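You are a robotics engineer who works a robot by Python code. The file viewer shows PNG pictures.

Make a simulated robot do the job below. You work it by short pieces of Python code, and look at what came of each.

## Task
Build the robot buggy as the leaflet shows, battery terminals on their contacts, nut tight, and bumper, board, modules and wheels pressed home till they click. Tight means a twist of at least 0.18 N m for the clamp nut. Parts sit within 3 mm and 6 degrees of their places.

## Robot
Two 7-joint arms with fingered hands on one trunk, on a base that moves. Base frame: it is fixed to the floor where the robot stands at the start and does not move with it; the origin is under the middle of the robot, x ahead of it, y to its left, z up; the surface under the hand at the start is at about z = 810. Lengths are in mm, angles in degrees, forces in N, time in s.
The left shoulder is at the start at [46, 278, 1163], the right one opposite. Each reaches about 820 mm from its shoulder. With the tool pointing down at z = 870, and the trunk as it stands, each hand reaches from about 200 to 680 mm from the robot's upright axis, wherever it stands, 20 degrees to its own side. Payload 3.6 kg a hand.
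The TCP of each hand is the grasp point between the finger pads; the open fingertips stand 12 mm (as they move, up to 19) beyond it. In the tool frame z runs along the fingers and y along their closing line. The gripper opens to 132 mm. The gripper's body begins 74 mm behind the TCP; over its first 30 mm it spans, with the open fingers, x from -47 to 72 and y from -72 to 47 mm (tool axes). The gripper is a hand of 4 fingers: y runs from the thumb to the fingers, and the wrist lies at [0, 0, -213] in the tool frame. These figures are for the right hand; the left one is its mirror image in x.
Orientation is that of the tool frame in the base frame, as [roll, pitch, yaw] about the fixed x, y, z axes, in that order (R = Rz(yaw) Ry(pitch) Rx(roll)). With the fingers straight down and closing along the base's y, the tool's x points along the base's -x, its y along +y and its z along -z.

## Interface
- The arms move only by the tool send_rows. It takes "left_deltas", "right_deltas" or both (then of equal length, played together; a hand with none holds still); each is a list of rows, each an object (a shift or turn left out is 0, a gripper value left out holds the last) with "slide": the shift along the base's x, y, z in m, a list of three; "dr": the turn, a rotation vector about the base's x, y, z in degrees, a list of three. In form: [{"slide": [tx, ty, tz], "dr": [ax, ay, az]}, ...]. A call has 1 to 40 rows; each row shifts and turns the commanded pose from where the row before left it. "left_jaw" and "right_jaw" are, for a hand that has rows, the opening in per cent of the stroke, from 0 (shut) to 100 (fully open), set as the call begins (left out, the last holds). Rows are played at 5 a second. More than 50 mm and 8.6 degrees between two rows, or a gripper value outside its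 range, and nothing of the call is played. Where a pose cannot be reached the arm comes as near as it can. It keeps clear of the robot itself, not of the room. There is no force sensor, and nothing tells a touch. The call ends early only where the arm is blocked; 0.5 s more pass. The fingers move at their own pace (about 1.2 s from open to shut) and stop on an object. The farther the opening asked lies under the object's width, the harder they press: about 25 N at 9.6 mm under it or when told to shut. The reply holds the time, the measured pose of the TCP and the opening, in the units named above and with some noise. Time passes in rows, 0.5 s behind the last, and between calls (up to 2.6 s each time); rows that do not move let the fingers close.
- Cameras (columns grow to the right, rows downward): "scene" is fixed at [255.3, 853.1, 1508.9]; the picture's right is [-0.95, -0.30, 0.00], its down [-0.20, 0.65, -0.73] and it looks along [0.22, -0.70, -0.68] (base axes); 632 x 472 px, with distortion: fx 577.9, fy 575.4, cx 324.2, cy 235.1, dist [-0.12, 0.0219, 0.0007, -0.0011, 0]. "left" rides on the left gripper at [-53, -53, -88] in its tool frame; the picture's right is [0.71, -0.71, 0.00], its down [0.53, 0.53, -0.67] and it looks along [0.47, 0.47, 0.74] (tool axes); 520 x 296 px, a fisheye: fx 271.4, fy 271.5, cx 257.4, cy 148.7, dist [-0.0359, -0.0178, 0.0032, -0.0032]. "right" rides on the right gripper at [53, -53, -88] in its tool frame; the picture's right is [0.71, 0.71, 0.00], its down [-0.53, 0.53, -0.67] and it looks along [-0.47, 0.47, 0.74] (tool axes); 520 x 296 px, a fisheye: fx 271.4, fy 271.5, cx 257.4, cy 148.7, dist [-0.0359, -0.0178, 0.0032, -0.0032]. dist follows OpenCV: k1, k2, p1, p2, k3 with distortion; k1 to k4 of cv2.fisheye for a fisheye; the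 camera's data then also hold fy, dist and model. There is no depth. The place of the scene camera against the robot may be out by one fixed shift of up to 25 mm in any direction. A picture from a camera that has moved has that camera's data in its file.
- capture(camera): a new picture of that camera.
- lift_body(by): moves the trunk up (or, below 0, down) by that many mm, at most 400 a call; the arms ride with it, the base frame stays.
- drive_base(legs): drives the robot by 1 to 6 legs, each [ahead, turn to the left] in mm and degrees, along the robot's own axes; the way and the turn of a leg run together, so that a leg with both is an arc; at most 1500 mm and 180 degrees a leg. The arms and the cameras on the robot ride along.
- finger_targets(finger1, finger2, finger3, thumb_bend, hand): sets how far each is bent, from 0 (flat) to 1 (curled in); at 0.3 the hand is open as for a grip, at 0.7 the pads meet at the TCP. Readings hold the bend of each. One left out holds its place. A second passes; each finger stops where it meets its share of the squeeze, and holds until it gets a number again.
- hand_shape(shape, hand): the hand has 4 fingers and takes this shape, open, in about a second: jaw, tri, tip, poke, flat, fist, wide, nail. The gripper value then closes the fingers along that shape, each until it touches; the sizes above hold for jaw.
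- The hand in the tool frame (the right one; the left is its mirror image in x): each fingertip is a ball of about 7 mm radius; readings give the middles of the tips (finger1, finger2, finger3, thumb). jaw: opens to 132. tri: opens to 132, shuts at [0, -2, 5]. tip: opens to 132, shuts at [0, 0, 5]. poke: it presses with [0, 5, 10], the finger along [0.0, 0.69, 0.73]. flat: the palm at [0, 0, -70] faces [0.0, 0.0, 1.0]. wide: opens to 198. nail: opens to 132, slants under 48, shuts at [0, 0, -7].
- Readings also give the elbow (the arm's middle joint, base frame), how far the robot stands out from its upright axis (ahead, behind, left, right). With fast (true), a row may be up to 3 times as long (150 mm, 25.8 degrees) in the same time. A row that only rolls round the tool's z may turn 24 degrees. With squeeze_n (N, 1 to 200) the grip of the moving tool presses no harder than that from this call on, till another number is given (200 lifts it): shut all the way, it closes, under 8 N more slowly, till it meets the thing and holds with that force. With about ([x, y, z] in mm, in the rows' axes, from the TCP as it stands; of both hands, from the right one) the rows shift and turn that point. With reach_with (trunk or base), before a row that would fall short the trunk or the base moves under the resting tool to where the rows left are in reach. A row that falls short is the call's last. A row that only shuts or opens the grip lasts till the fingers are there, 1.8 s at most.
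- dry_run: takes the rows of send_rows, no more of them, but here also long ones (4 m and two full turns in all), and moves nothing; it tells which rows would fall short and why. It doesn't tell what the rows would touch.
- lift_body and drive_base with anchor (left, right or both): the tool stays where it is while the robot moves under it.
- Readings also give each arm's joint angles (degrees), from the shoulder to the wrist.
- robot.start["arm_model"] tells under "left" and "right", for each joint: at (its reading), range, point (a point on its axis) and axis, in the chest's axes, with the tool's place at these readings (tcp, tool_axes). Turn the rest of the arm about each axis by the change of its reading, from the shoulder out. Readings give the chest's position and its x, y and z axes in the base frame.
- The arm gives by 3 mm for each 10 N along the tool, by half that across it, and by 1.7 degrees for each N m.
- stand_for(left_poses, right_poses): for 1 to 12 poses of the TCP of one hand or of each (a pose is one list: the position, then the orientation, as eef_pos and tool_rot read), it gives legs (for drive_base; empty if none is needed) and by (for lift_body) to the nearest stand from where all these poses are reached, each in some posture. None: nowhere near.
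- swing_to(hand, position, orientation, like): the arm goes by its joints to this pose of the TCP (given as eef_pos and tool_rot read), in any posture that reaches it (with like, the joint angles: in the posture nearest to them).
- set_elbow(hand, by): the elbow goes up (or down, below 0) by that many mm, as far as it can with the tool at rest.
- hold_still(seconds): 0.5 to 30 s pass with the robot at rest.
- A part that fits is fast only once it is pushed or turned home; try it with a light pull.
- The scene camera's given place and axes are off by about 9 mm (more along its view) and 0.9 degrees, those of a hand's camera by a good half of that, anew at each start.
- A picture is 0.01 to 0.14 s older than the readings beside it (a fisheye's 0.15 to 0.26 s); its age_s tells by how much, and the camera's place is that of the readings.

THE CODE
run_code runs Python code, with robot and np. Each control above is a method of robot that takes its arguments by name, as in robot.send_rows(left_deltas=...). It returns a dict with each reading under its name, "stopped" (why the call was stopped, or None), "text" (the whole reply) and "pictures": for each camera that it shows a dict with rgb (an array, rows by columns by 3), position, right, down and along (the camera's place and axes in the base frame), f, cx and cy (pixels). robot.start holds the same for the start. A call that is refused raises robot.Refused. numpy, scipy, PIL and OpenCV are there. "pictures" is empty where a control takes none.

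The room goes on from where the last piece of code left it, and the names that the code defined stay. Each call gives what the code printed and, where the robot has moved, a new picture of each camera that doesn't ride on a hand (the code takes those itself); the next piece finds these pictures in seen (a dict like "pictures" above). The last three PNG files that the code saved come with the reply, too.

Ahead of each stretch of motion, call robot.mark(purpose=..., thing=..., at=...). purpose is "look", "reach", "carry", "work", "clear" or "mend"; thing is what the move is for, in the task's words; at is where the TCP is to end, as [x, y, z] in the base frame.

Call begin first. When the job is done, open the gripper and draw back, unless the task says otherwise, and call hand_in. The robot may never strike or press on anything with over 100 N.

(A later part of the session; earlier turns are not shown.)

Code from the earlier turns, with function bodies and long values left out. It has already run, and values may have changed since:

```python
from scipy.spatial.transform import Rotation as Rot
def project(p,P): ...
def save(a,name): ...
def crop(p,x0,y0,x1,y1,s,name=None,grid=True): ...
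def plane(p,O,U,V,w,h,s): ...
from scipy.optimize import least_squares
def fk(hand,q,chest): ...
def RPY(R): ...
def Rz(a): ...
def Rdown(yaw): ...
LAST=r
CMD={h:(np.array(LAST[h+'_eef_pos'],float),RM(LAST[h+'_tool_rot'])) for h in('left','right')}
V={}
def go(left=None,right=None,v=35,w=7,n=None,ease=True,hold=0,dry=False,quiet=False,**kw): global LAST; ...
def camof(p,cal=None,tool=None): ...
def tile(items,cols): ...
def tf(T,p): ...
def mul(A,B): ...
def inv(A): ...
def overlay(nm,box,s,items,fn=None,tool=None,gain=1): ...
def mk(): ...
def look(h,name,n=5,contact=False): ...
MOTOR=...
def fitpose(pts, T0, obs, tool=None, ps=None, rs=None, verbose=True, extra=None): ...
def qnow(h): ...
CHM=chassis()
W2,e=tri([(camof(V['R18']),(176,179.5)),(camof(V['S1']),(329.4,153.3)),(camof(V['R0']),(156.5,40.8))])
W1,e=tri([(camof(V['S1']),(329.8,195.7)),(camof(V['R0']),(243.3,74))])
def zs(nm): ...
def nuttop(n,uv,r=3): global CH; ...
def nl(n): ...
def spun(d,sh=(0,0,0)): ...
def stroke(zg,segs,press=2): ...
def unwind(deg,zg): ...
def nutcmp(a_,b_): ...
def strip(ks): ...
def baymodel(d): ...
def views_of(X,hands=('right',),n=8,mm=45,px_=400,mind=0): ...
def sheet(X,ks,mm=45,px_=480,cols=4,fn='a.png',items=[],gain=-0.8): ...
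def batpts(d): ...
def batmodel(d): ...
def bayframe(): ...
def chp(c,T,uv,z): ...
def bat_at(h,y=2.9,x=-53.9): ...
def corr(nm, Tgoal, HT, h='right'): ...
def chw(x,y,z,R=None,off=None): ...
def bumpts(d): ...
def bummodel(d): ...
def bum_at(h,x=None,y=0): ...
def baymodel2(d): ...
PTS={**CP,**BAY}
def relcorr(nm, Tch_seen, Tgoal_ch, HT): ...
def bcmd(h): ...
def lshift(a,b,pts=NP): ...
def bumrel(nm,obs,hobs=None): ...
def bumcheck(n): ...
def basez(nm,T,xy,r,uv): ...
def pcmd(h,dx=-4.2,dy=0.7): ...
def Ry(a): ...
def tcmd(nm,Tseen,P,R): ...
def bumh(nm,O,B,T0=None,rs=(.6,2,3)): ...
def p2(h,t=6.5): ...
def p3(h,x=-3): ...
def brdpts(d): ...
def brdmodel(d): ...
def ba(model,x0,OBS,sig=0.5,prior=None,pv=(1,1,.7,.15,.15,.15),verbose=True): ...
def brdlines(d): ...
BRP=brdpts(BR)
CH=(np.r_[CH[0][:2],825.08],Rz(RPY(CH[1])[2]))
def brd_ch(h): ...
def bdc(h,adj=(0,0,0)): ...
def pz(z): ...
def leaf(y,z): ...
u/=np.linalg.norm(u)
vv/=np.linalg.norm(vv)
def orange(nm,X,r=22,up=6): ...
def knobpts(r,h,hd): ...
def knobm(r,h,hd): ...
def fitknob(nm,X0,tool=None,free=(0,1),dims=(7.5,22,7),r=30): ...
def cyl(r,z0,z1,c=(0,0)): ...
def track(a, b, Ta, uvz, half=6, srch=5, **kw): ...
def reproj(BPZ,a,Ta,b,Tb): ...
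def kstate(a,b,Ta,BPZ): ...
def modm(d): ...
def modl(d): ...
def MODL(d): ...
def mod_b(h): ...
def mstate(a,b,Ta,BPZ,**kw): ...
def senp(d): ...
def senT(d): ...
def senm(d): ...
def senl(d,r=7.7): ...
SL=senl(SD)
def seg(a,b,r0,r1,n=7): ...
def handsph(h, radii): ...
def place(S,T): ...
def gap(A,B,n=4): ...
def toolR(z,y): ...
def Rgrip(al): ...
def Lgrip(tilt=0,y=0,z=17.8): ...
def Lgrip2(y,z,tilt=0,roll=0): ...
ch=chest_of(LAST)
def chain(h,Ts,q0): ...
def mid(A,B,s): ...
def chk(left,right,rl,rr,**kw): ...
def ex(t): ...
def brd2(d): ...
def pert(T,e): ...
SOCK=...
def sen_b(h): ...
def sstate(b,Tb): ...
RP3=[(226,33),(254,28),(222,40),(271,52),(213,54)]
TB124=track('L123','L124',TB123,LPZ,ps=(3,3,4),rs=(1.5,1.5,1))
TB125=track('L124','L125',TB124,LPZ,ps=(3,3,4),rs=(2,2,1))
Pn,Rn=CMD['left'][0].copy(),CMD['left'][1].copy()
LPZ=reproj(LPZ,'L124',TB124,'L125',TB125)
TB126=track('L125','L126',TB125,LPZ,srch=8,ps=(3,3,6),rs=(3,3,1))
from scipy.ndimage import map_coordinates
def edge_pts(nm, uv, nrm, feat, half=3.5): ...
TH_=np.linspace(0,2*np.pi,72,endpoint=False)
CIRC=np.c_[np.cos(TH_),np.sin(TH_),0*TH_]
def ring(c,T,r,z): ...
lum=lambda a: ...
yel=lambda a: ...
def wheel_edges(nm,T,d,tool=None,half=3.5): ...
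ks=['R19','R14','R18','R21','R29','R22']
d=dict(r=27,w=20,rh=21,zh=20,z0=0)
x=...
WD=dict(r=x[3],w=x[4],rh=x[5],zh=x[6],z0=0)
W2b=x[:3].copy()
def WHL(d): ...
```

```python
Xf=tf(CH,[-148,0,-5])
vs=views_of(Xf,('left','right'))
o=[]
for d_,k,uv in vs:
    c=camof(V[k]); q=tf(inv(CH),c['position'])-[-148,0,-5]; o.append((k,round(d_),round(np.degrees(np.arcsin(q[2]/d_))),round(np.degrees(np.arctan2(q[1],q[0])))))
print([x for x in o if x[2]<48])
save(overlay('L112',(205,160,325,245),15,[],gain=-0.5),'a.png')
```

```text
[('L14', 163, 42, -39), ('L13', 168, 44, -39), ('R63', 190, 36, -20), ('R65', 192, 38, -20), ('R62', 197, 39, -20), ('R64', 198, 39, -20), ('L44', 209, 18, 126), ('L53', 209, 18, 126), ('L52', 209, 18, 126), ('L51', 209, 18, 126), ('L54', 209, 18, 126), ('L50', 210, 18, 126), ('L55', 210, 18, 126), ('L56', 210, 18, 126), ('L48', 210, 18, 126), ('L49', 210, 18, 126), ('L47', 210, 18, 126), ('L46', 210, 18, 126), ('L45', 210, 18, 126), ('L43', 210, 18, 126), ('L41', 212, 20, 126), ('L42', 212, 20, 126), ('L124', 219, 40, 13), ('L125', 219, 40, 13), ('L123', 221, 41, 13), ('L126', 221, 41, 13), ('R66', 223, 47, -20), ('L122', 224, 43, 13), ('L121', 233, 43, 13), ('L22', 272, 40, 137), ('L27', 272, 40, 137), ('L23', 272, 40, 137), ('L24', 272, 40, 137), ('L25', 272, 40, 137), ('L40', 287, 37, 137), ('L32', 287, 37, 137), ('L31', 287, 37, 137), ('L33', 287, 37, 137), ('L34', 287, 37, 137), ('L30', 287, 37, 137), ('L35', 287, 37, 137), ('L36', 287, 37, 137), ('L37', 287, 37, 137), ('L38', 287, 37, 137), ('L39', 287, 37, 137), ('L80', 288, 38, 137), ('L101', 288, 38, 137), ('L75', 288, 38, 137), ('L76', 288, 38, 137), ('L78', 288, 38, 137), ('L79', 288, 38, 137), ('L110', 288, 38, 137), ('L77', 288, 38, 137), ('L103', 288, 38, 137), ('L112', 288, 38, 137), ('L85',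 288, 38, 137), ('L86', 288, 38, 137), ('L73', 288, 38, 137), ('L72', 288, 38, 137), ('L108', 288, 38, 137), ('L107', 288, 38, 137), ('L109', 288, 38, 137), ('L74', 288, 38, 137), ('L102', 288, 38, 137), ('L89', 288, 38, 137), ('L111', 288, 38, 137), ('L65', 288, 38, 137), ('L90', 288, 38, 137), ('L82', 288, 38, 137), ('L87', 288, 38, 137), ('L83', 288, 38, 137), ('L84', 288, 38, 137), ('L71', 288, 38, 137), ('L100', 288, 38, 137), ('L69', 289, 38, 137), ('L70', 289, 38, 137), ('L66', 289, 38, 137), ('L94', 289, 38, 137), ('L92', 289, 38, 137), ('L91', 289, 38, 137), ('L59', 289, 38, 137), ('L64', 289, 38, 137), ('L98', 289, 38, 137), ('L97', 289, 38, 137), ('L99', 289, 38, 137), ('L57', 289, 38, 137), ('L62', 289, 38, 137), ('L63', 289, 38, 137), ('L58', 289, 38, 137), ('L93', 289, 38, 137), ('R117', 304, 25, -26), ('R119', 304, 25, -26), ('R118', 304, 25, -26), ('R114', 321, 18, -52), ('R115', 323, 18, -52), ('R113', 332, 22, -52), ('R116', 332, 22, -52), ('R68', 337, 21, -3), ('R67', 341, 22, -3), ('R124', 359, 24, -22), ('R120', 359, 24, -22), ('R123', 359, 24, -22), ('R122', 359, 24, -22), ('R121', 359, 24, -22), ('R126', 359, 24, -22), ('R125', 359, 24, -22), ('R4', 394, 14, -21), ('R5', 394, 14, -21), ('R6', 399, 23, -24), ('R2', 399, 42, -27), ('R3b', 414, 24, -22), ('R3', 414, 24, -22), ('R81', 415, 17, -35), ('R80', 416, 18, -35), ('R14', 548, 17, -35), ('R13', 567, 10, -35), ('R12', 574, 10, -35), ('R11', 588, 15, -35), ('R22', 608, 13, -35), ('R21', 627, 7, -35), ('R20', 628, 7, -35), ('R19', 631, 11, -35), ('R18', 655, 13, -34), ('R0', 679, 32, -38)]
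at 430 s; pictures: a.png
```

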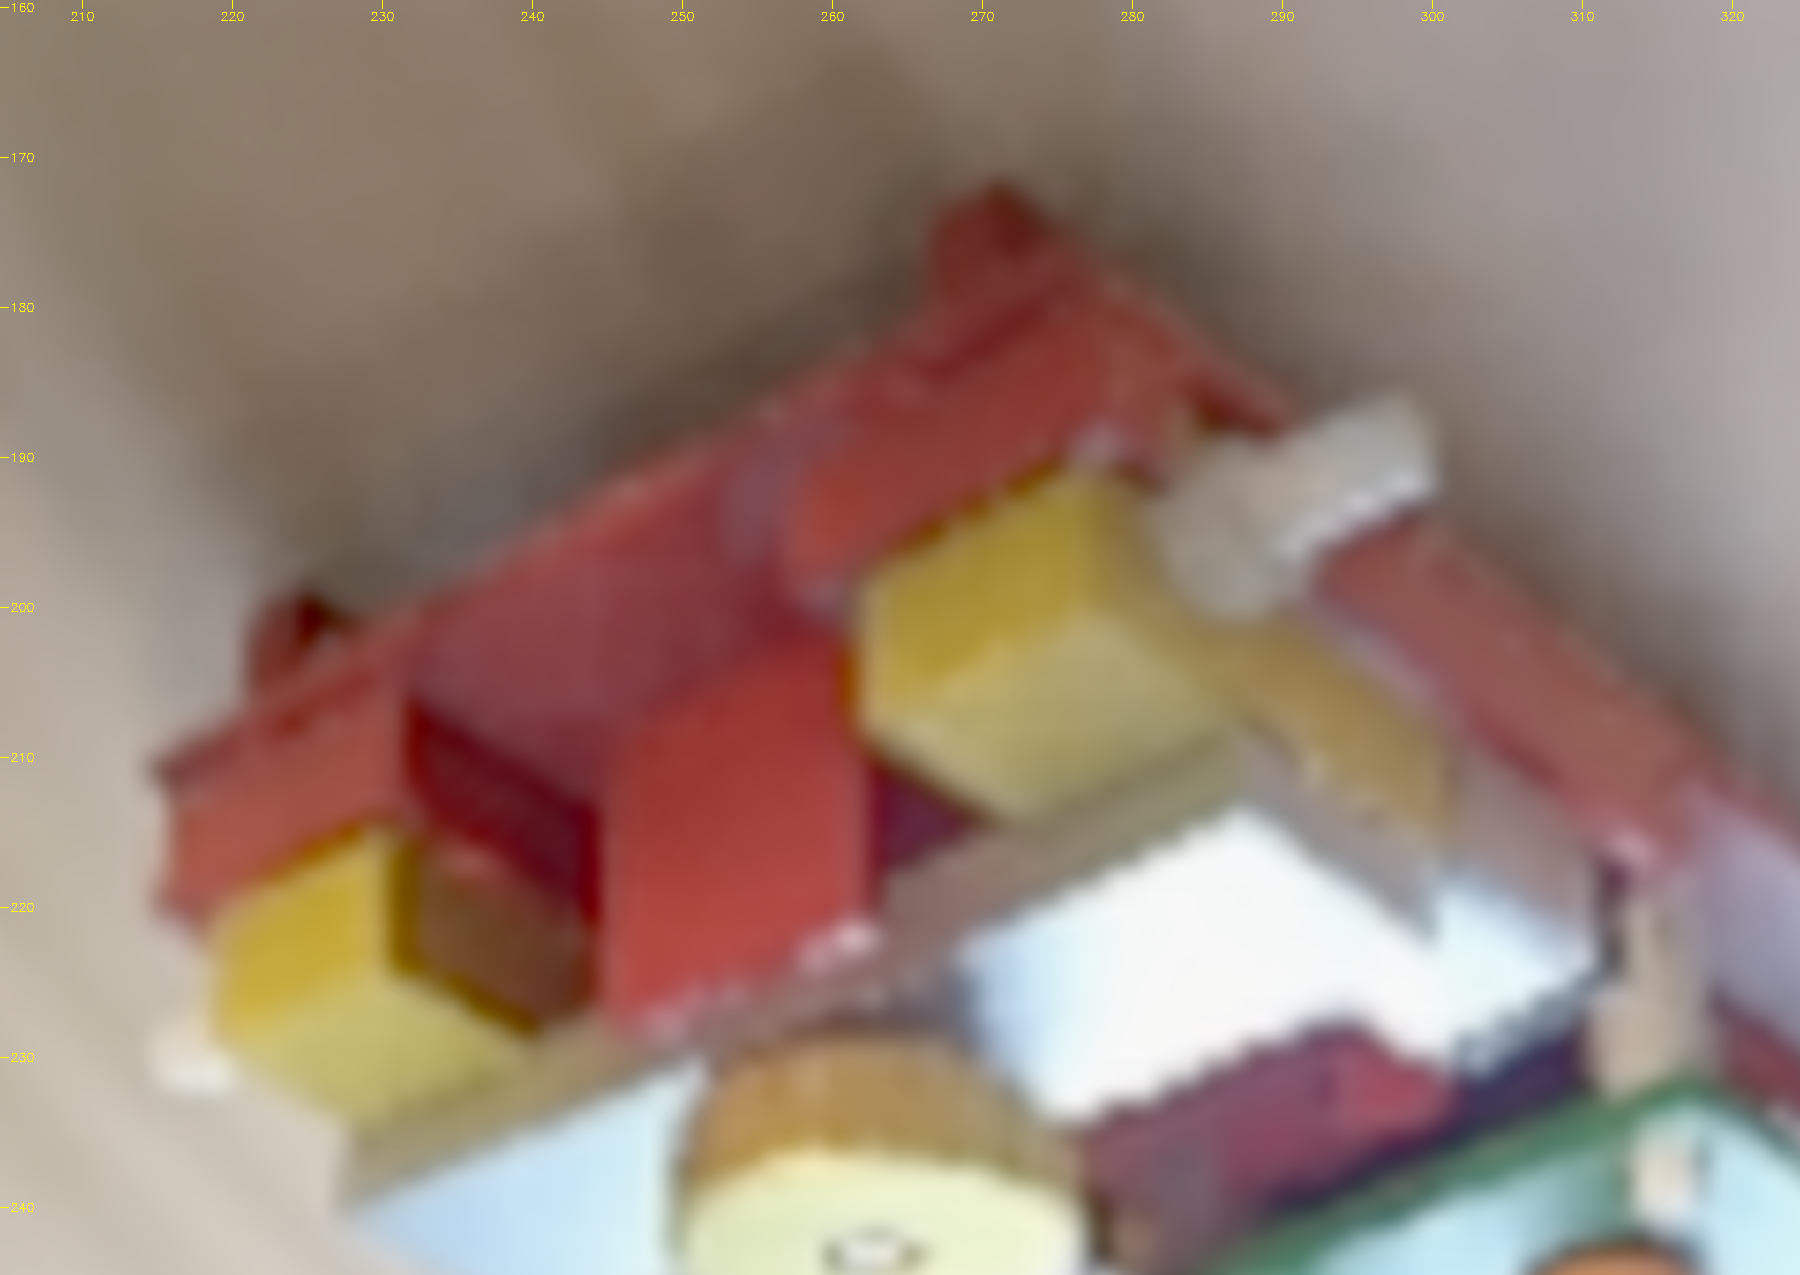

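```python
save(tile([overlay(k,(0,0,520,296),1.9,[],gain=-0.6) for k in ['L41','L42','L44','L56']],2),'a.png')
```

```text
at 430 s; pictures: a.png
```

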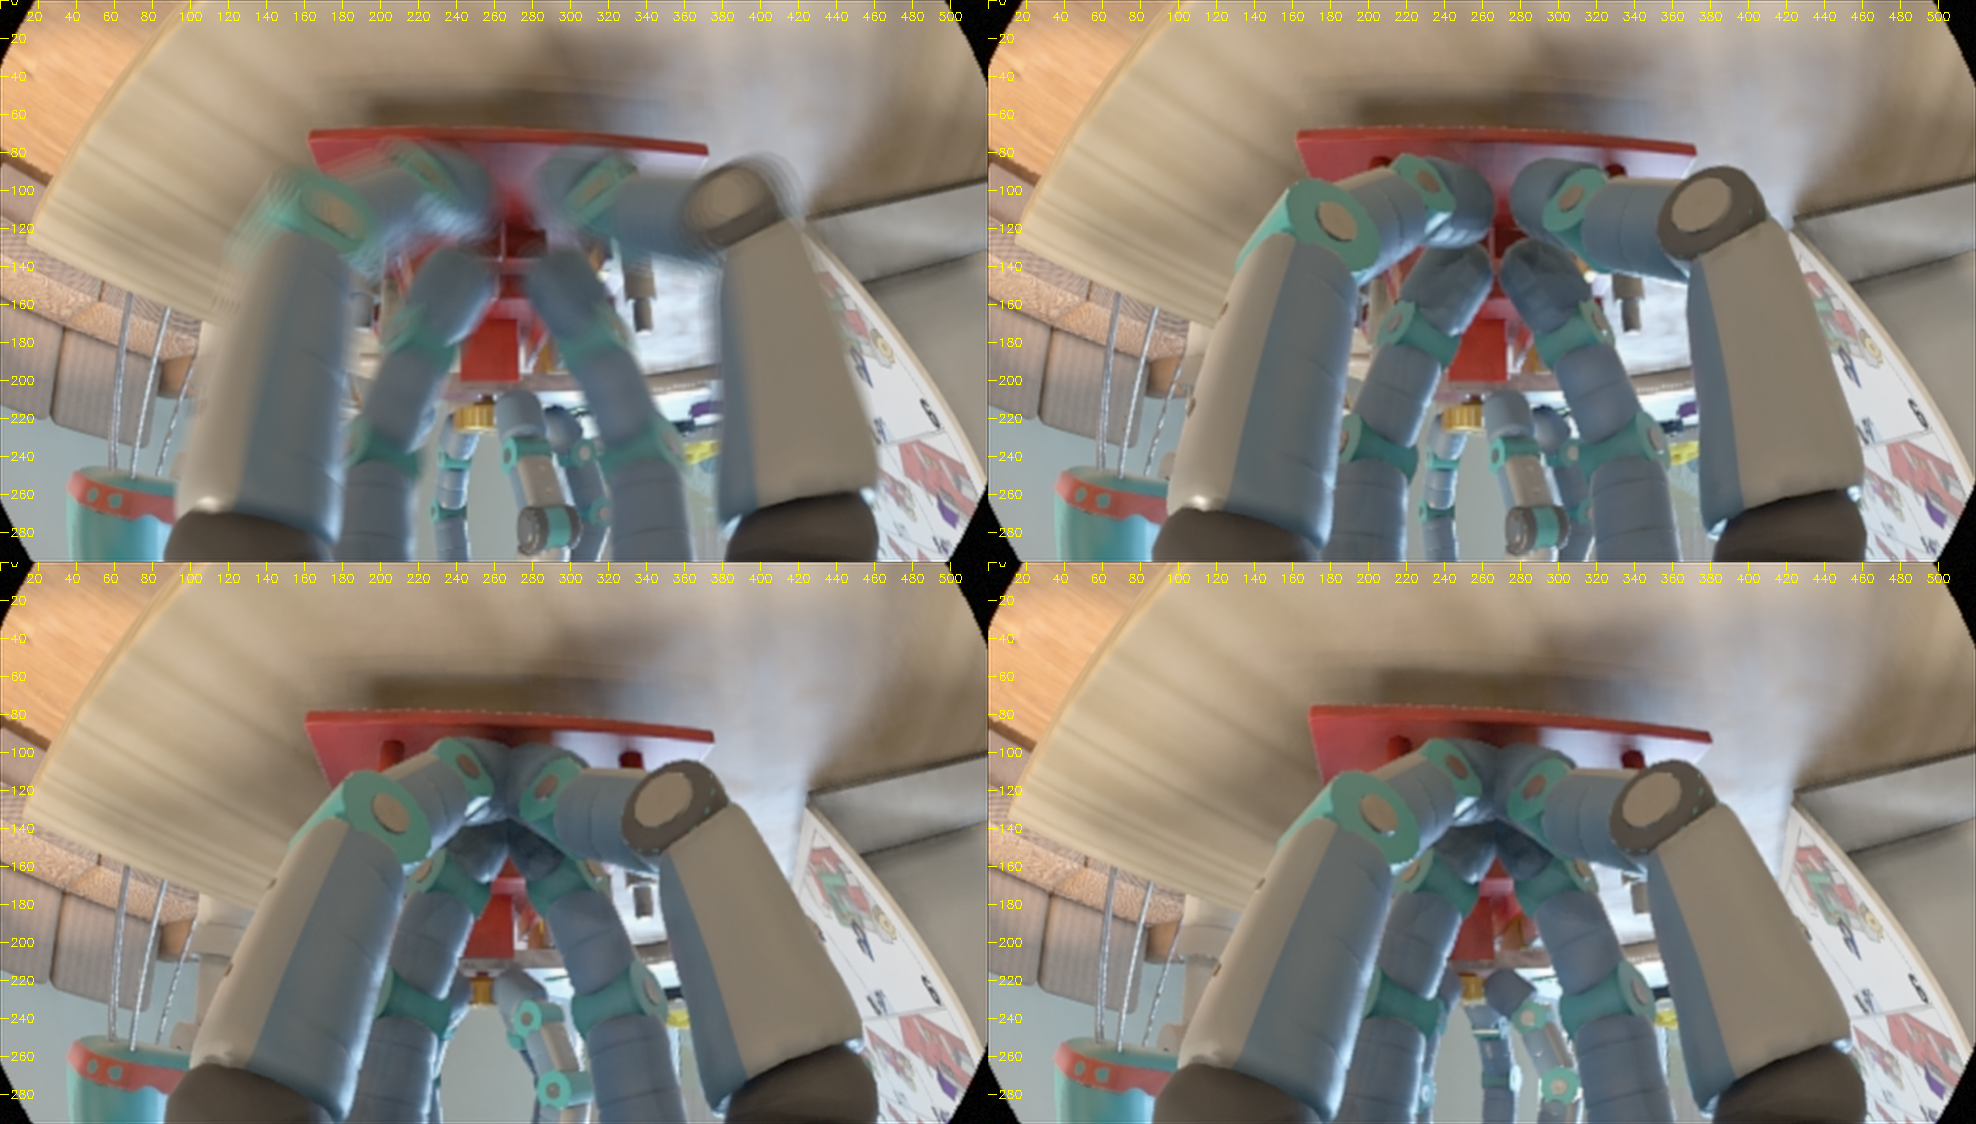

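```python
PT2=dict(PTS); BXn=-54.8
for k in ['cRR','cRL','cFL']: PT2[k]=BRP[k]+[BXn,0,28.3]
ob=[('L112','stud2',(262.7,243)),('L112','lro',(278,190)),('L112','lri',(257.3,199.5),1),('L112','rro',(214.7,220.5),1),('L112','rri',(231.5,212.5),1.5),('L112','lfo',(314,216.5)),('L112','cRR',(261.5,255.3)),('L112','cRL',(317.5,233.5)),('L112','cFL',(340.7,248.3))]
TL=fitpose(PT2,CH,ob,ps=(5,5,5),rs=(0.3,0.3,1)); c=camof(V['L112'])
def f(x): 
    P=np.array([[x[0],x[1],x[3]],[x[0],x[2],x[3]],[x[0],-x[2],x[3]],[x[0],-x[1],x[3]]]); return (project(c,tf(TL,P))-[(271.3,171.3),(266.3,174.3),(225,198.7),(220.5,201.7)]).ravel()/0.4
s=least_squares(f,[-154,37,31,-16]); print(s.x,np.sqrt(np.diag(np.linalg.inv(s.jac.T@s.jac))),s.fun.round(1))
for z in(-15,-17,-19): print(z,chp(c,TL,(271.3,171.3),z),chp(c,TL,(220.5,201.7),z))
def f(x):
    P=np.array([[x[0],x[1],x[2]],[x[0],-x[1],x[2]]]); return (project(c,tf(TL,P))-[(299,189),(216,230)]).ravel()/0.5
s=least_squares(f,[-141,57,11]); print('shaft tips',s.x,np.sqrt(np.diag(np.linalg.inv(s.jac.T@s.jac))),s.fun.round(1))
def SHAFT(x=-141.7,z=10.8): 
    th=np.linspace(0,2*np.pi,25); return [np.c_[x+r*np.cos(th),0*th+s*y,z+r*np.sin(th)] for s in(1,-1) for r,y in((4.5,41),(4.5,45.5),(3,45.5),(3,57))]
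save(overlay('L112',(205,160,325,245),15,[(TL,CHM+SHAFT())],gain=-0.5),'a.png')
ks=[k for d_,k,uv in views_of(tf(CH,[-141.7,-52,10.8]),('left','right'))[:60]]; print(ks)
```

```text
d [-2.02 -1.39 -2.37  0.11 -0.    0.56] +- [0.91 1.84 1.18 0.29 0.27 0.39]
res [('stud2', [-0.3, 0.1]), ('lro', [-0.0, -1.6]), ('lri', [0.3, -0.1]), ('rro', [0.5, 0.9]), ('rri', [-0.5, 0.8]), ('lfo', [3.0, 0.9]), ('cRR', [0.1, -0.0]), ('cRL', [-0.7, -0.3]), ('cFL', [-0.4, 0.1])]
[-156.63   38.15   31.    -14.16] [0.31 0.36 0.36 0.34] [ 0.8  0.3 -0.2  0.8 -0.7  0.2  0.1 -1.3]
-15 [-156.25   37.46  -15.  ] [-155.23  -39.85  -15.  ]
-17 [-154.56   36.14  -17.  ] [-153.53  -41.99  -17.  ]
-19 [-152.87   34.82  -19.  ] [-151.82  -44.13  -19.  ]
shaft tips [-142.28   58.6    11.2 ] [0.57 0.44 0.56] [-0.3 -0.6  0.3  0.7]
['R26', 'R25', 'L14', 'R48', 'R44', 'R49', 'R53', 'R56', 'R45', 'R57', 'R47', 'R24', 'R23', 'L13', 'R35', 'R51', 'L12', 'L11', 'R54', 'R27', 'R37', 'R39', 'L21', 'R85', 'R86', 'L15', 'L20', 'R90', 'R89', 'R84', 'R63', 'R92', 'R65', 'R93', 'R50', 'R91', 'R34', 'R83', 'R58', 'R46', 'R40', 'R42', 'R43', 'R33', 'R62', 'R88', 'R87', 'R38', 'R64', 'R32', 'L19', 'R31', 'R82', 'R30', 'R66', 'R59', 'L3b', 'L3', 'L125', 'L124']
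at 430 s; pictures: a.png
```

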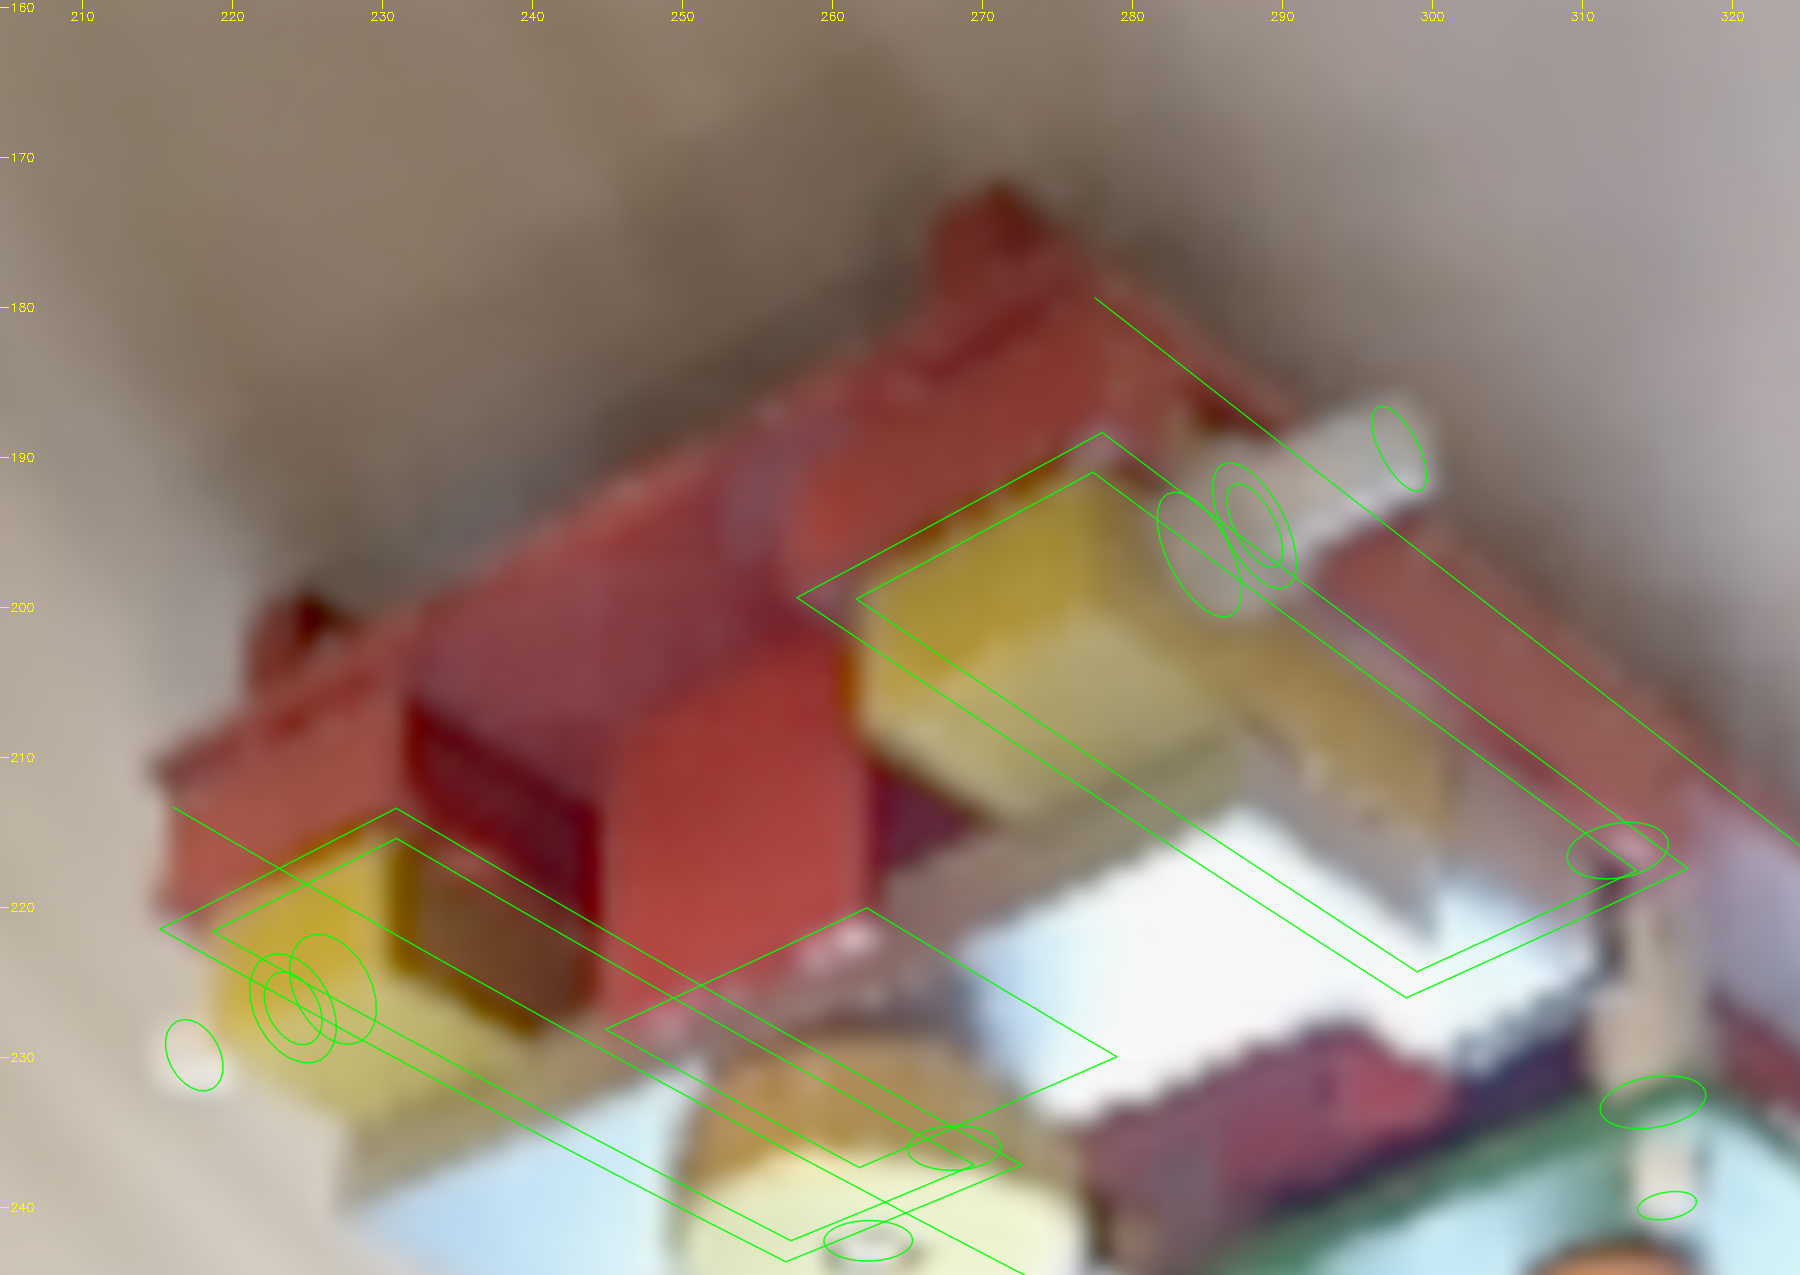

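```python
CHn=(np.array([585.6,357.3,825.3]),Rz(-69.0))
def Lnut(yawrel): return (np.array([-127.74,0,43.0]),Rdown(yawrel))     # tool in chassis frame; camera bearing = yawrel-45
def Rwheel(side,roll,gapy=0):
    # side -1: right wheel. camera direction at roll (0 = up, 90 = chassis rear)
    z=np.array([0,-side,0.]); a=np.radians(roll); cd=np.array([-np.sin(a),0,np.cos(a)])
    y=(-cd+np.cross(z,cd))/np.sqrt(2); R=toolR(z,y); assert np.allclose(R@np.array([1,-1,0])/np.sqrt(2),cd)
    return (np.array([-141.9,side*(45.5+11.5+5+gapy),11.0]),R)
GN=Lnut(225); Tn=mul(CHn,GN); print(Tn[0],RPY(Tn[1]))
qn,e,_=chain('left',[CMD['left'],(Tn[0],Rz(-67)@Tn[1]),Tn],qnow('left')); print('nut',qn.round(0),e)
def buggy(nut,hd): R=Rz(hd); return (np.array(nut,float)-R@GN[0],R)
for side,hds,Wp in [(-1,(-25,-10),[505,56.2,832.5]),(1,(-150,-170),[548.7,-71.8,832.5])]:
  for hd in hds:
    for nut in [(541,477,940),(541,430,950),(520,400,965)]:
      for roll in ((90,) if side<0 else (-90,0,45)):
        B=buggy(nut,hd); ql,el,_=chain('left',[Tn,mul(B,GN)],qn); Tr=mul(B,Rwheel(side,roll))
        zt=Tr[1][:,2]; Rp=Rot.from_rotvec(np.cross(zt,[0,0,-1.])*np.pi/2).as_matrix()@Tr[1]
        best=None
        for tw in (0,):
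            yaw=(RPY(Rp)[2])%360-180; qpk,e0,_=chain('right',[CMD['right'],(np.array(Wp)+[0,60,60],Rdown(-50+0.5*((yaw+50+180)%360-180))),(np.array(Wp),Rp)],qnow('right'))
            q,e,qs=chain('right',[(np.array(Wp),Rp),Tr],qpk); J=fk('right',q,ch)[2]
        print(side,hd,nut,roll,'L',ql.round(0),round(el,1),'| pick yaw',round(yaw),'q7',round(qpk[6]),round(e0,1),'R',q.round(0),round(e,1),'elbow',J[3].round(0),'wrist',J[5].round(0))
```

```text
[539.82 476.56 868.3 ] [180.   0. -24.]
nut [  73.   34.  -70.   92. -102.   88.  127.] 0.012490074639887796
-1 -25 (541, 477, 940) 90 L [ 77.  35. -62.  93. -98.  97. 172.] 0.0 | pick yaw -70 q7 50 0.0 R [ 18.  19. -49. 109.  14. -14.  56.] 0.0 elbow [292. -26. 864.] wrist [412. 234. 908.]
-1 -25 (541, 430, 950) 90 L [  70.   21.  -47.   89. -111.  111.  172.] 0.1 | pick yaw -70 q7 50 0.0 R [ 16.  27. -46. 116.  21. -14.  53.] 0.0 elbow [287. -71. 875.] wrist [412. 187. 918.]
-1 -25 (520, 400, 965) 90 L [  70.   16.  -44.   89. -113.  115.  172.] 14.1 | pick yaw -70 q7 50 0.0 R [ 12.  32. -45. 124.  21. -16.  54.] 0.0 elbow [ 269. -100.  880.] wrist [391. 157. 933.]
-1 -10 (541, 477, 940) 90 L [  62.   23.  -37.   90. -119.  115.  172.] 23.3 | pick yaw -55 q7 35 0.0 R [ 24.  22. -43. 101.  95. -21. -17.] 0.2 elbow [326. -36. 883.] wrist [479. 209. 908.]
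-1 -10 (541, 430, 950) 90 L [  65.   16.  -38.   84. -120.  115.  172.] 32.8 | pick yaw -55 q7 35 0.0 R [ 20.  28. -39. 107.  99. -24. -18.] 0.1 elbow [313. -73. 888.] wrist [479. 162. 918.]
-1 -10 (520, 400, 965) 90 L [  67.   13.  -38.   83. -118.  115.  172.] 51.6 | pick yaw -55 q7 35 0.0 R [ 17.  35. -39. 115.  98. -22. -14.] 0.1 elbow [ 303. -110.  900.] wrist [458. 132. 933.]
1 -150 (541, 477, 940) -90 L [ 81.  37. -69.  94. -93.  92.  48.] 0.0 | pick yaw -15 q7 -31 0.0 R [ 63.   3. -36.  18. 132. -90. -63.] 0.5 elbow [ 448.  130. 1016.] wrist [690. 246. 908.]
1 -150 (541, 477, 940) 0 L [ 81.  37. -69.  94. -93.  92.  48.] 0.0 | pick yaw -105 q7 59 0.0 R [ 63.   3. -35.  18. 131. -90.  27.] 0.5 elbow [ 448.  130. 1016.] wrist [690. 246. 908.]
1 -150 (541, 477, 940) 45 L [ 81.  37. -69.  94. -93.  92.  48.] 0.0 | pick yaw -150 q7 104 0.0 R [ 63.   3. -34.  18. 130. -90.  73.] 0.5 elbow [ 447.  130. 1016.] wrist [690. 246. 908.]
1 -150 (541, 430, 950) -90 L [ 84.  31. -69.  90. -93.  93.  51.] 0.0 | pick yaw -15 q7 -31 0.0 R [ 55.  14. -37.  40. 134. -86. -54.] 0.1 elbow [446.  61. 986.] wrist [691. 199. 918.]
1 -150 (541, 430, 950) 0 L [ 84.  31. -69.  90. -93.  93.  51.] 0.0 | pick yaw -105 q7 59 0.0 R [ 55.  14. -36.  40. 132. -87.  36.] 0.1 elbow [445.  61. 985.] wrist [691. 199. 918.]
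1 -150 (541, 430, 950) 45 L [ 84.  31. -69.  90. -93.  93.  51.] 0.0 | pick yaw -150 q7 104 0.0 R [ 54.  13. -35.  40. 131. -87.  81.] 0.1 elbow [444.  62. 984.] wrist [691. 199. 918.]
1 -150 (520, 400, 965) -90 L [ 86.  28. -68.  92. -92.  94.  57.] 0.0 | pick yaw -15 q7 -31 0.0 R [ 48.  22. -38.  58. 135. -81. -48.] 0.0 elbow [433.   6. 968.] wrist [670. 169. 933.]
1 -150 (520, 400, 965) 0 L [ 86.  28. -68.  92. -92.  94.  57.] 0.0 | pick yaw -105 q7 59 0.0 R [ 48.  22. -37.  58. 134. -82.  43.] 0.0 elbow [432.   7. 966.] wrist [670. 169. 933.]
1 -150 (520, 400, 965) 45 L [ 86.  28. -68.  92. -92.  94.  57.] 0.0 | pick yaw -150 q7 104 0.0 R [ 48.  21. -36.  58. 133. -82.  88.] 0.0 elbow [430.   9. 964.] wrist [670. 169. 933.]
1 -170 (541, 477, 940) -90 L [ 82.  38. -69.  94. -93.  91.  28.] 0.0 | pick yaw -35 q7 -11 0.0 R [ 38.  16. -35.  72. 122. -55. -42.] 0.0 elbow [388.  15. 918.] wrist [603. 209. 908.]
1 -170 (541, 477, 940) 0 L [ 82.  38. -69.  94. -93.  91.  28.] 0.0 | pick yaw -125 q7 79 0.0 R [ 37.  16. -33.  72. 120. -55.  49.] 0.0 elbow [386.  17. 916.] wrist [603. 209. 908.]
1 -170 (541, 477, 940) 45 L [ 82.  38. -69.  94. -93.  91.  28.] 0.0 | pick yaw -170 q7 124 0.0 R [ 37.  15. -32.  72. 119. -56.  95.] 0.0 elbow [383.  20. 914.] wrist [603. 209. 908.]
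1 -170 (541, 430, 950) -90 L [ 85.  31. -69.  90. -93.  92.  31.] 0.0 | pick yaw -35 q7 -11 0.0 R [ 35.  24. -34.  79. 125. -56. -40.] 0.0 elbow [383. -27. 921.] wrist [603. 162. 918.]
1 -170 (541, 430, 950) 0 L [ 85.  31. -69.  90. -93.  92.  31.] 0.0 | pick yaw -125 q7 79 0.0 R [ 35.  23. -33.  79. 123. -57.  51.] 0.0 elbow [381. -24. 918.] wrist [603. 162. 918.]
1 -170 (541, 430, 950) 45 L [ 85.  31. -69.  90. -93.  92.  31.] 0.0 | pick yaw -170 q7 124 0.0 R [ 34.  22. -31.  79. 122. -58.  96.] 0.0 elbow [378. -21. 915.] wrist [603. 162. 918.]
1 -170 (520, 400, 965) -90 L [ 87.  28. -68.  92. -92.  94.  37.] 0.0 | pick yaw -35 q7 -11 0.0 R [ 31.  30. -34.  89. 126. -54. -37.] 0.0 elbow [370. -65. 922.] wrist [582. 132. 933.]
1 -170 (520, 400, 965) 0 L [ 87.  28. -68.  92. -92.  94.  37.] 0.0 | pick yaw -125 q7 79 0.0 R [ 31.  29. -33.  89. 125. -55.  54.] 0.0 elbow [367. -62. 919.] wrist [582. 132. 933.]
1 -170 (520, 400, 965) 45 L [ 87.  28. -68.  92. -92.  94.  37.] 0.0 | pick yaw -170 q7 124 0.0 R [ 30.  28. -31.  89. 123. -56. 100.] 0.0 elbow [364. -58. 915.] wrist [582. 132. 933.]
at 430 s; pictures: none, as the robot has not moved
```

```python
import inspect
print(CMD)
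print(Pn,RPY(Rn))
print(CHn)
print(WD)
```

```text
{'left': (array([566.3 , 382.07, 880.  ]), array([[-0.93, -0.37,  0.01],
       [-0.37,  0.93, -0.01],
       [-0.01, -0.01, -1.  ]])), 'right': (array([561.1 , 270.81, 946.54]), array([[-0.96,  0.13, -0.23],
       [-0.12,  0.56,  0.82],
       [ 0.24,  0.82, -0.53]]))}
[566.3  382.07 875.  ] [-179.3     0.37 -158.33]
(array([585.6, 357.3, 825.3]), array([[ 0.36,  0.93,  0.  ],
       [-0.93,  0.36, -0.  ],
       [-0.  ,  0.  ,  1.  ]]))
{'r': np.float64(27.375060197544304), 'w': np.float64(19.420191554759093), 'rh': np.float64(21.295345686242815), 'zh': np.float64(18.733316772191056), 'z0': 0}
at 430 s; pictures: none, as the robot has not moved
```

```python
print(GN, RPY(GN[1]))
look('scene','S87'); look('left','L127'); look('right','R127')
save(crop(V['S87'],0,0,632,472,2,grid=False),'a.png')
save(tile([crop(V['L127'],0,0,520,296,2,grid=False),crop(V['R127'],0,0,520,296,2,grid=False)],1),'b.png')
```

```text
(array([-127.74,    0.  ,   43.  ]), array([[ 0.71,  0.71,  0.  ],
       [ 0.71, -0.71,  0.  ],
       [ 0.  ,  0.  , -1.  ]])) [180.   0.  45.]
at 430 s; pictures: a.png, b.png
```

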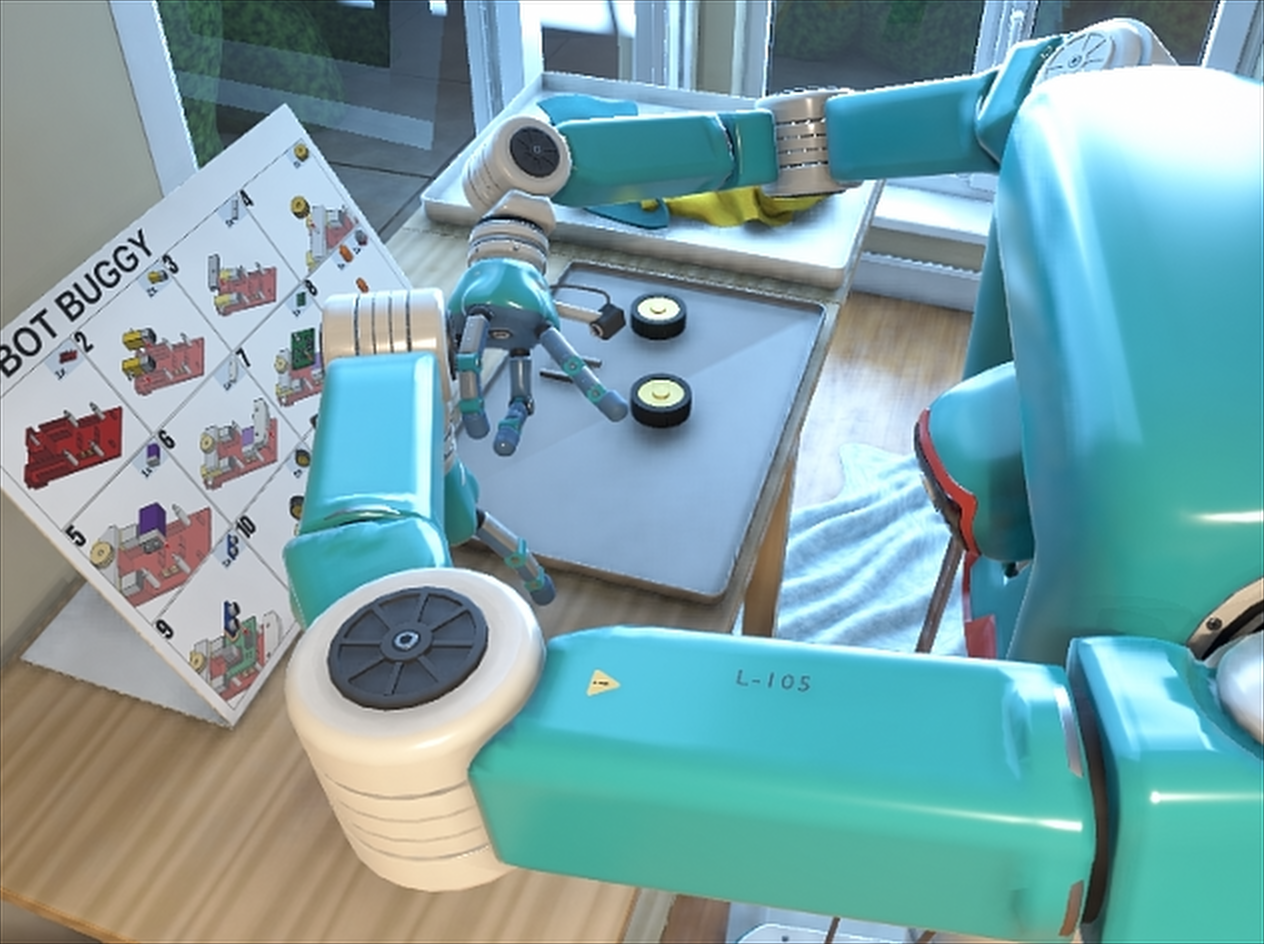

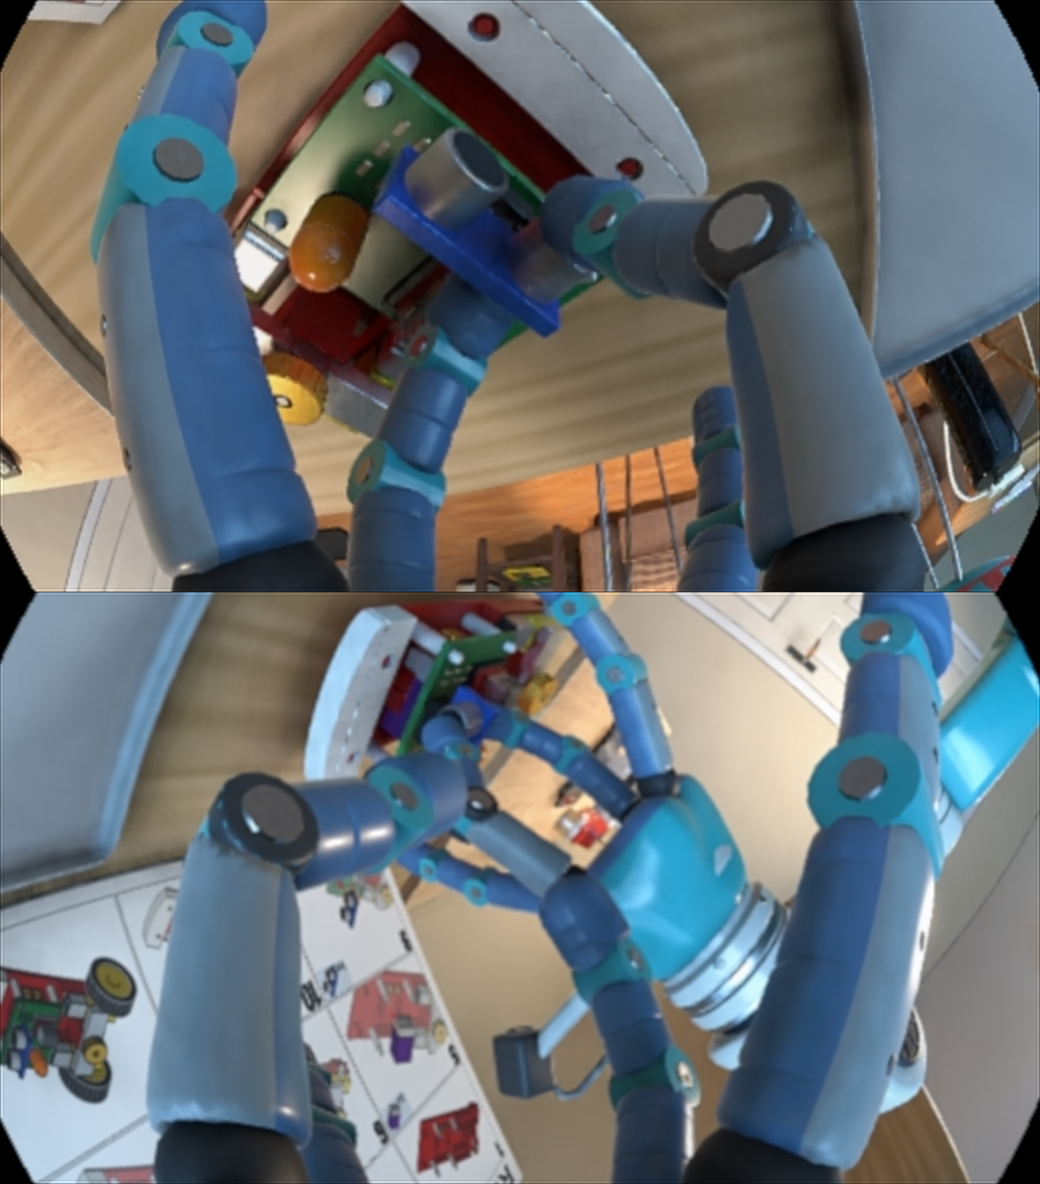

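```python
print(LAST['left_opening'],LAST['left_bend'])
robot.mark(purpose='clear',thing='sensor module',at=(Pn+[0,0,45]).tolist())
go(left=[(Pn,Rn)],n=2,hold=0)
fw=CHn[1][:,0]
go(left=[(Pn+1.2*fw,Rn)],n=2,hold=2,left_jaw=17.5)
look('left','L128'); look('right','R128')
save(tile([crop(V['L128'],0,0,520,296,2,grid=False),crop(V['R128'],0,0,520,296,2,grid=False)],1),'b.png')
```

```text
13.6 [0.28, 0.66, 0.28, 0.66]
left: pos [565.8 380.7 880.1] err [-0.5  -1.37  5.1 ] rot err [ 0.2   0.04 -0.07] open 13.7 bend [0.28, 0.67, 0.28, 0.66] q [83.7, 19.1, -76.3, 75.4, -96.3, 83.9, -5.1]
left: pos [567.  379.7 878.2] err [ 0.27 -1.25  3.2 ] rot err [0.07 0.1  0.13] open 22.0 bend [0.26, 0.64, 0.26, 0.64] q [83.6, 19.0, -76.4, 75.4, -96.4, 83.8, -5.0]
at 432 s; pictures: scene, b.png
```

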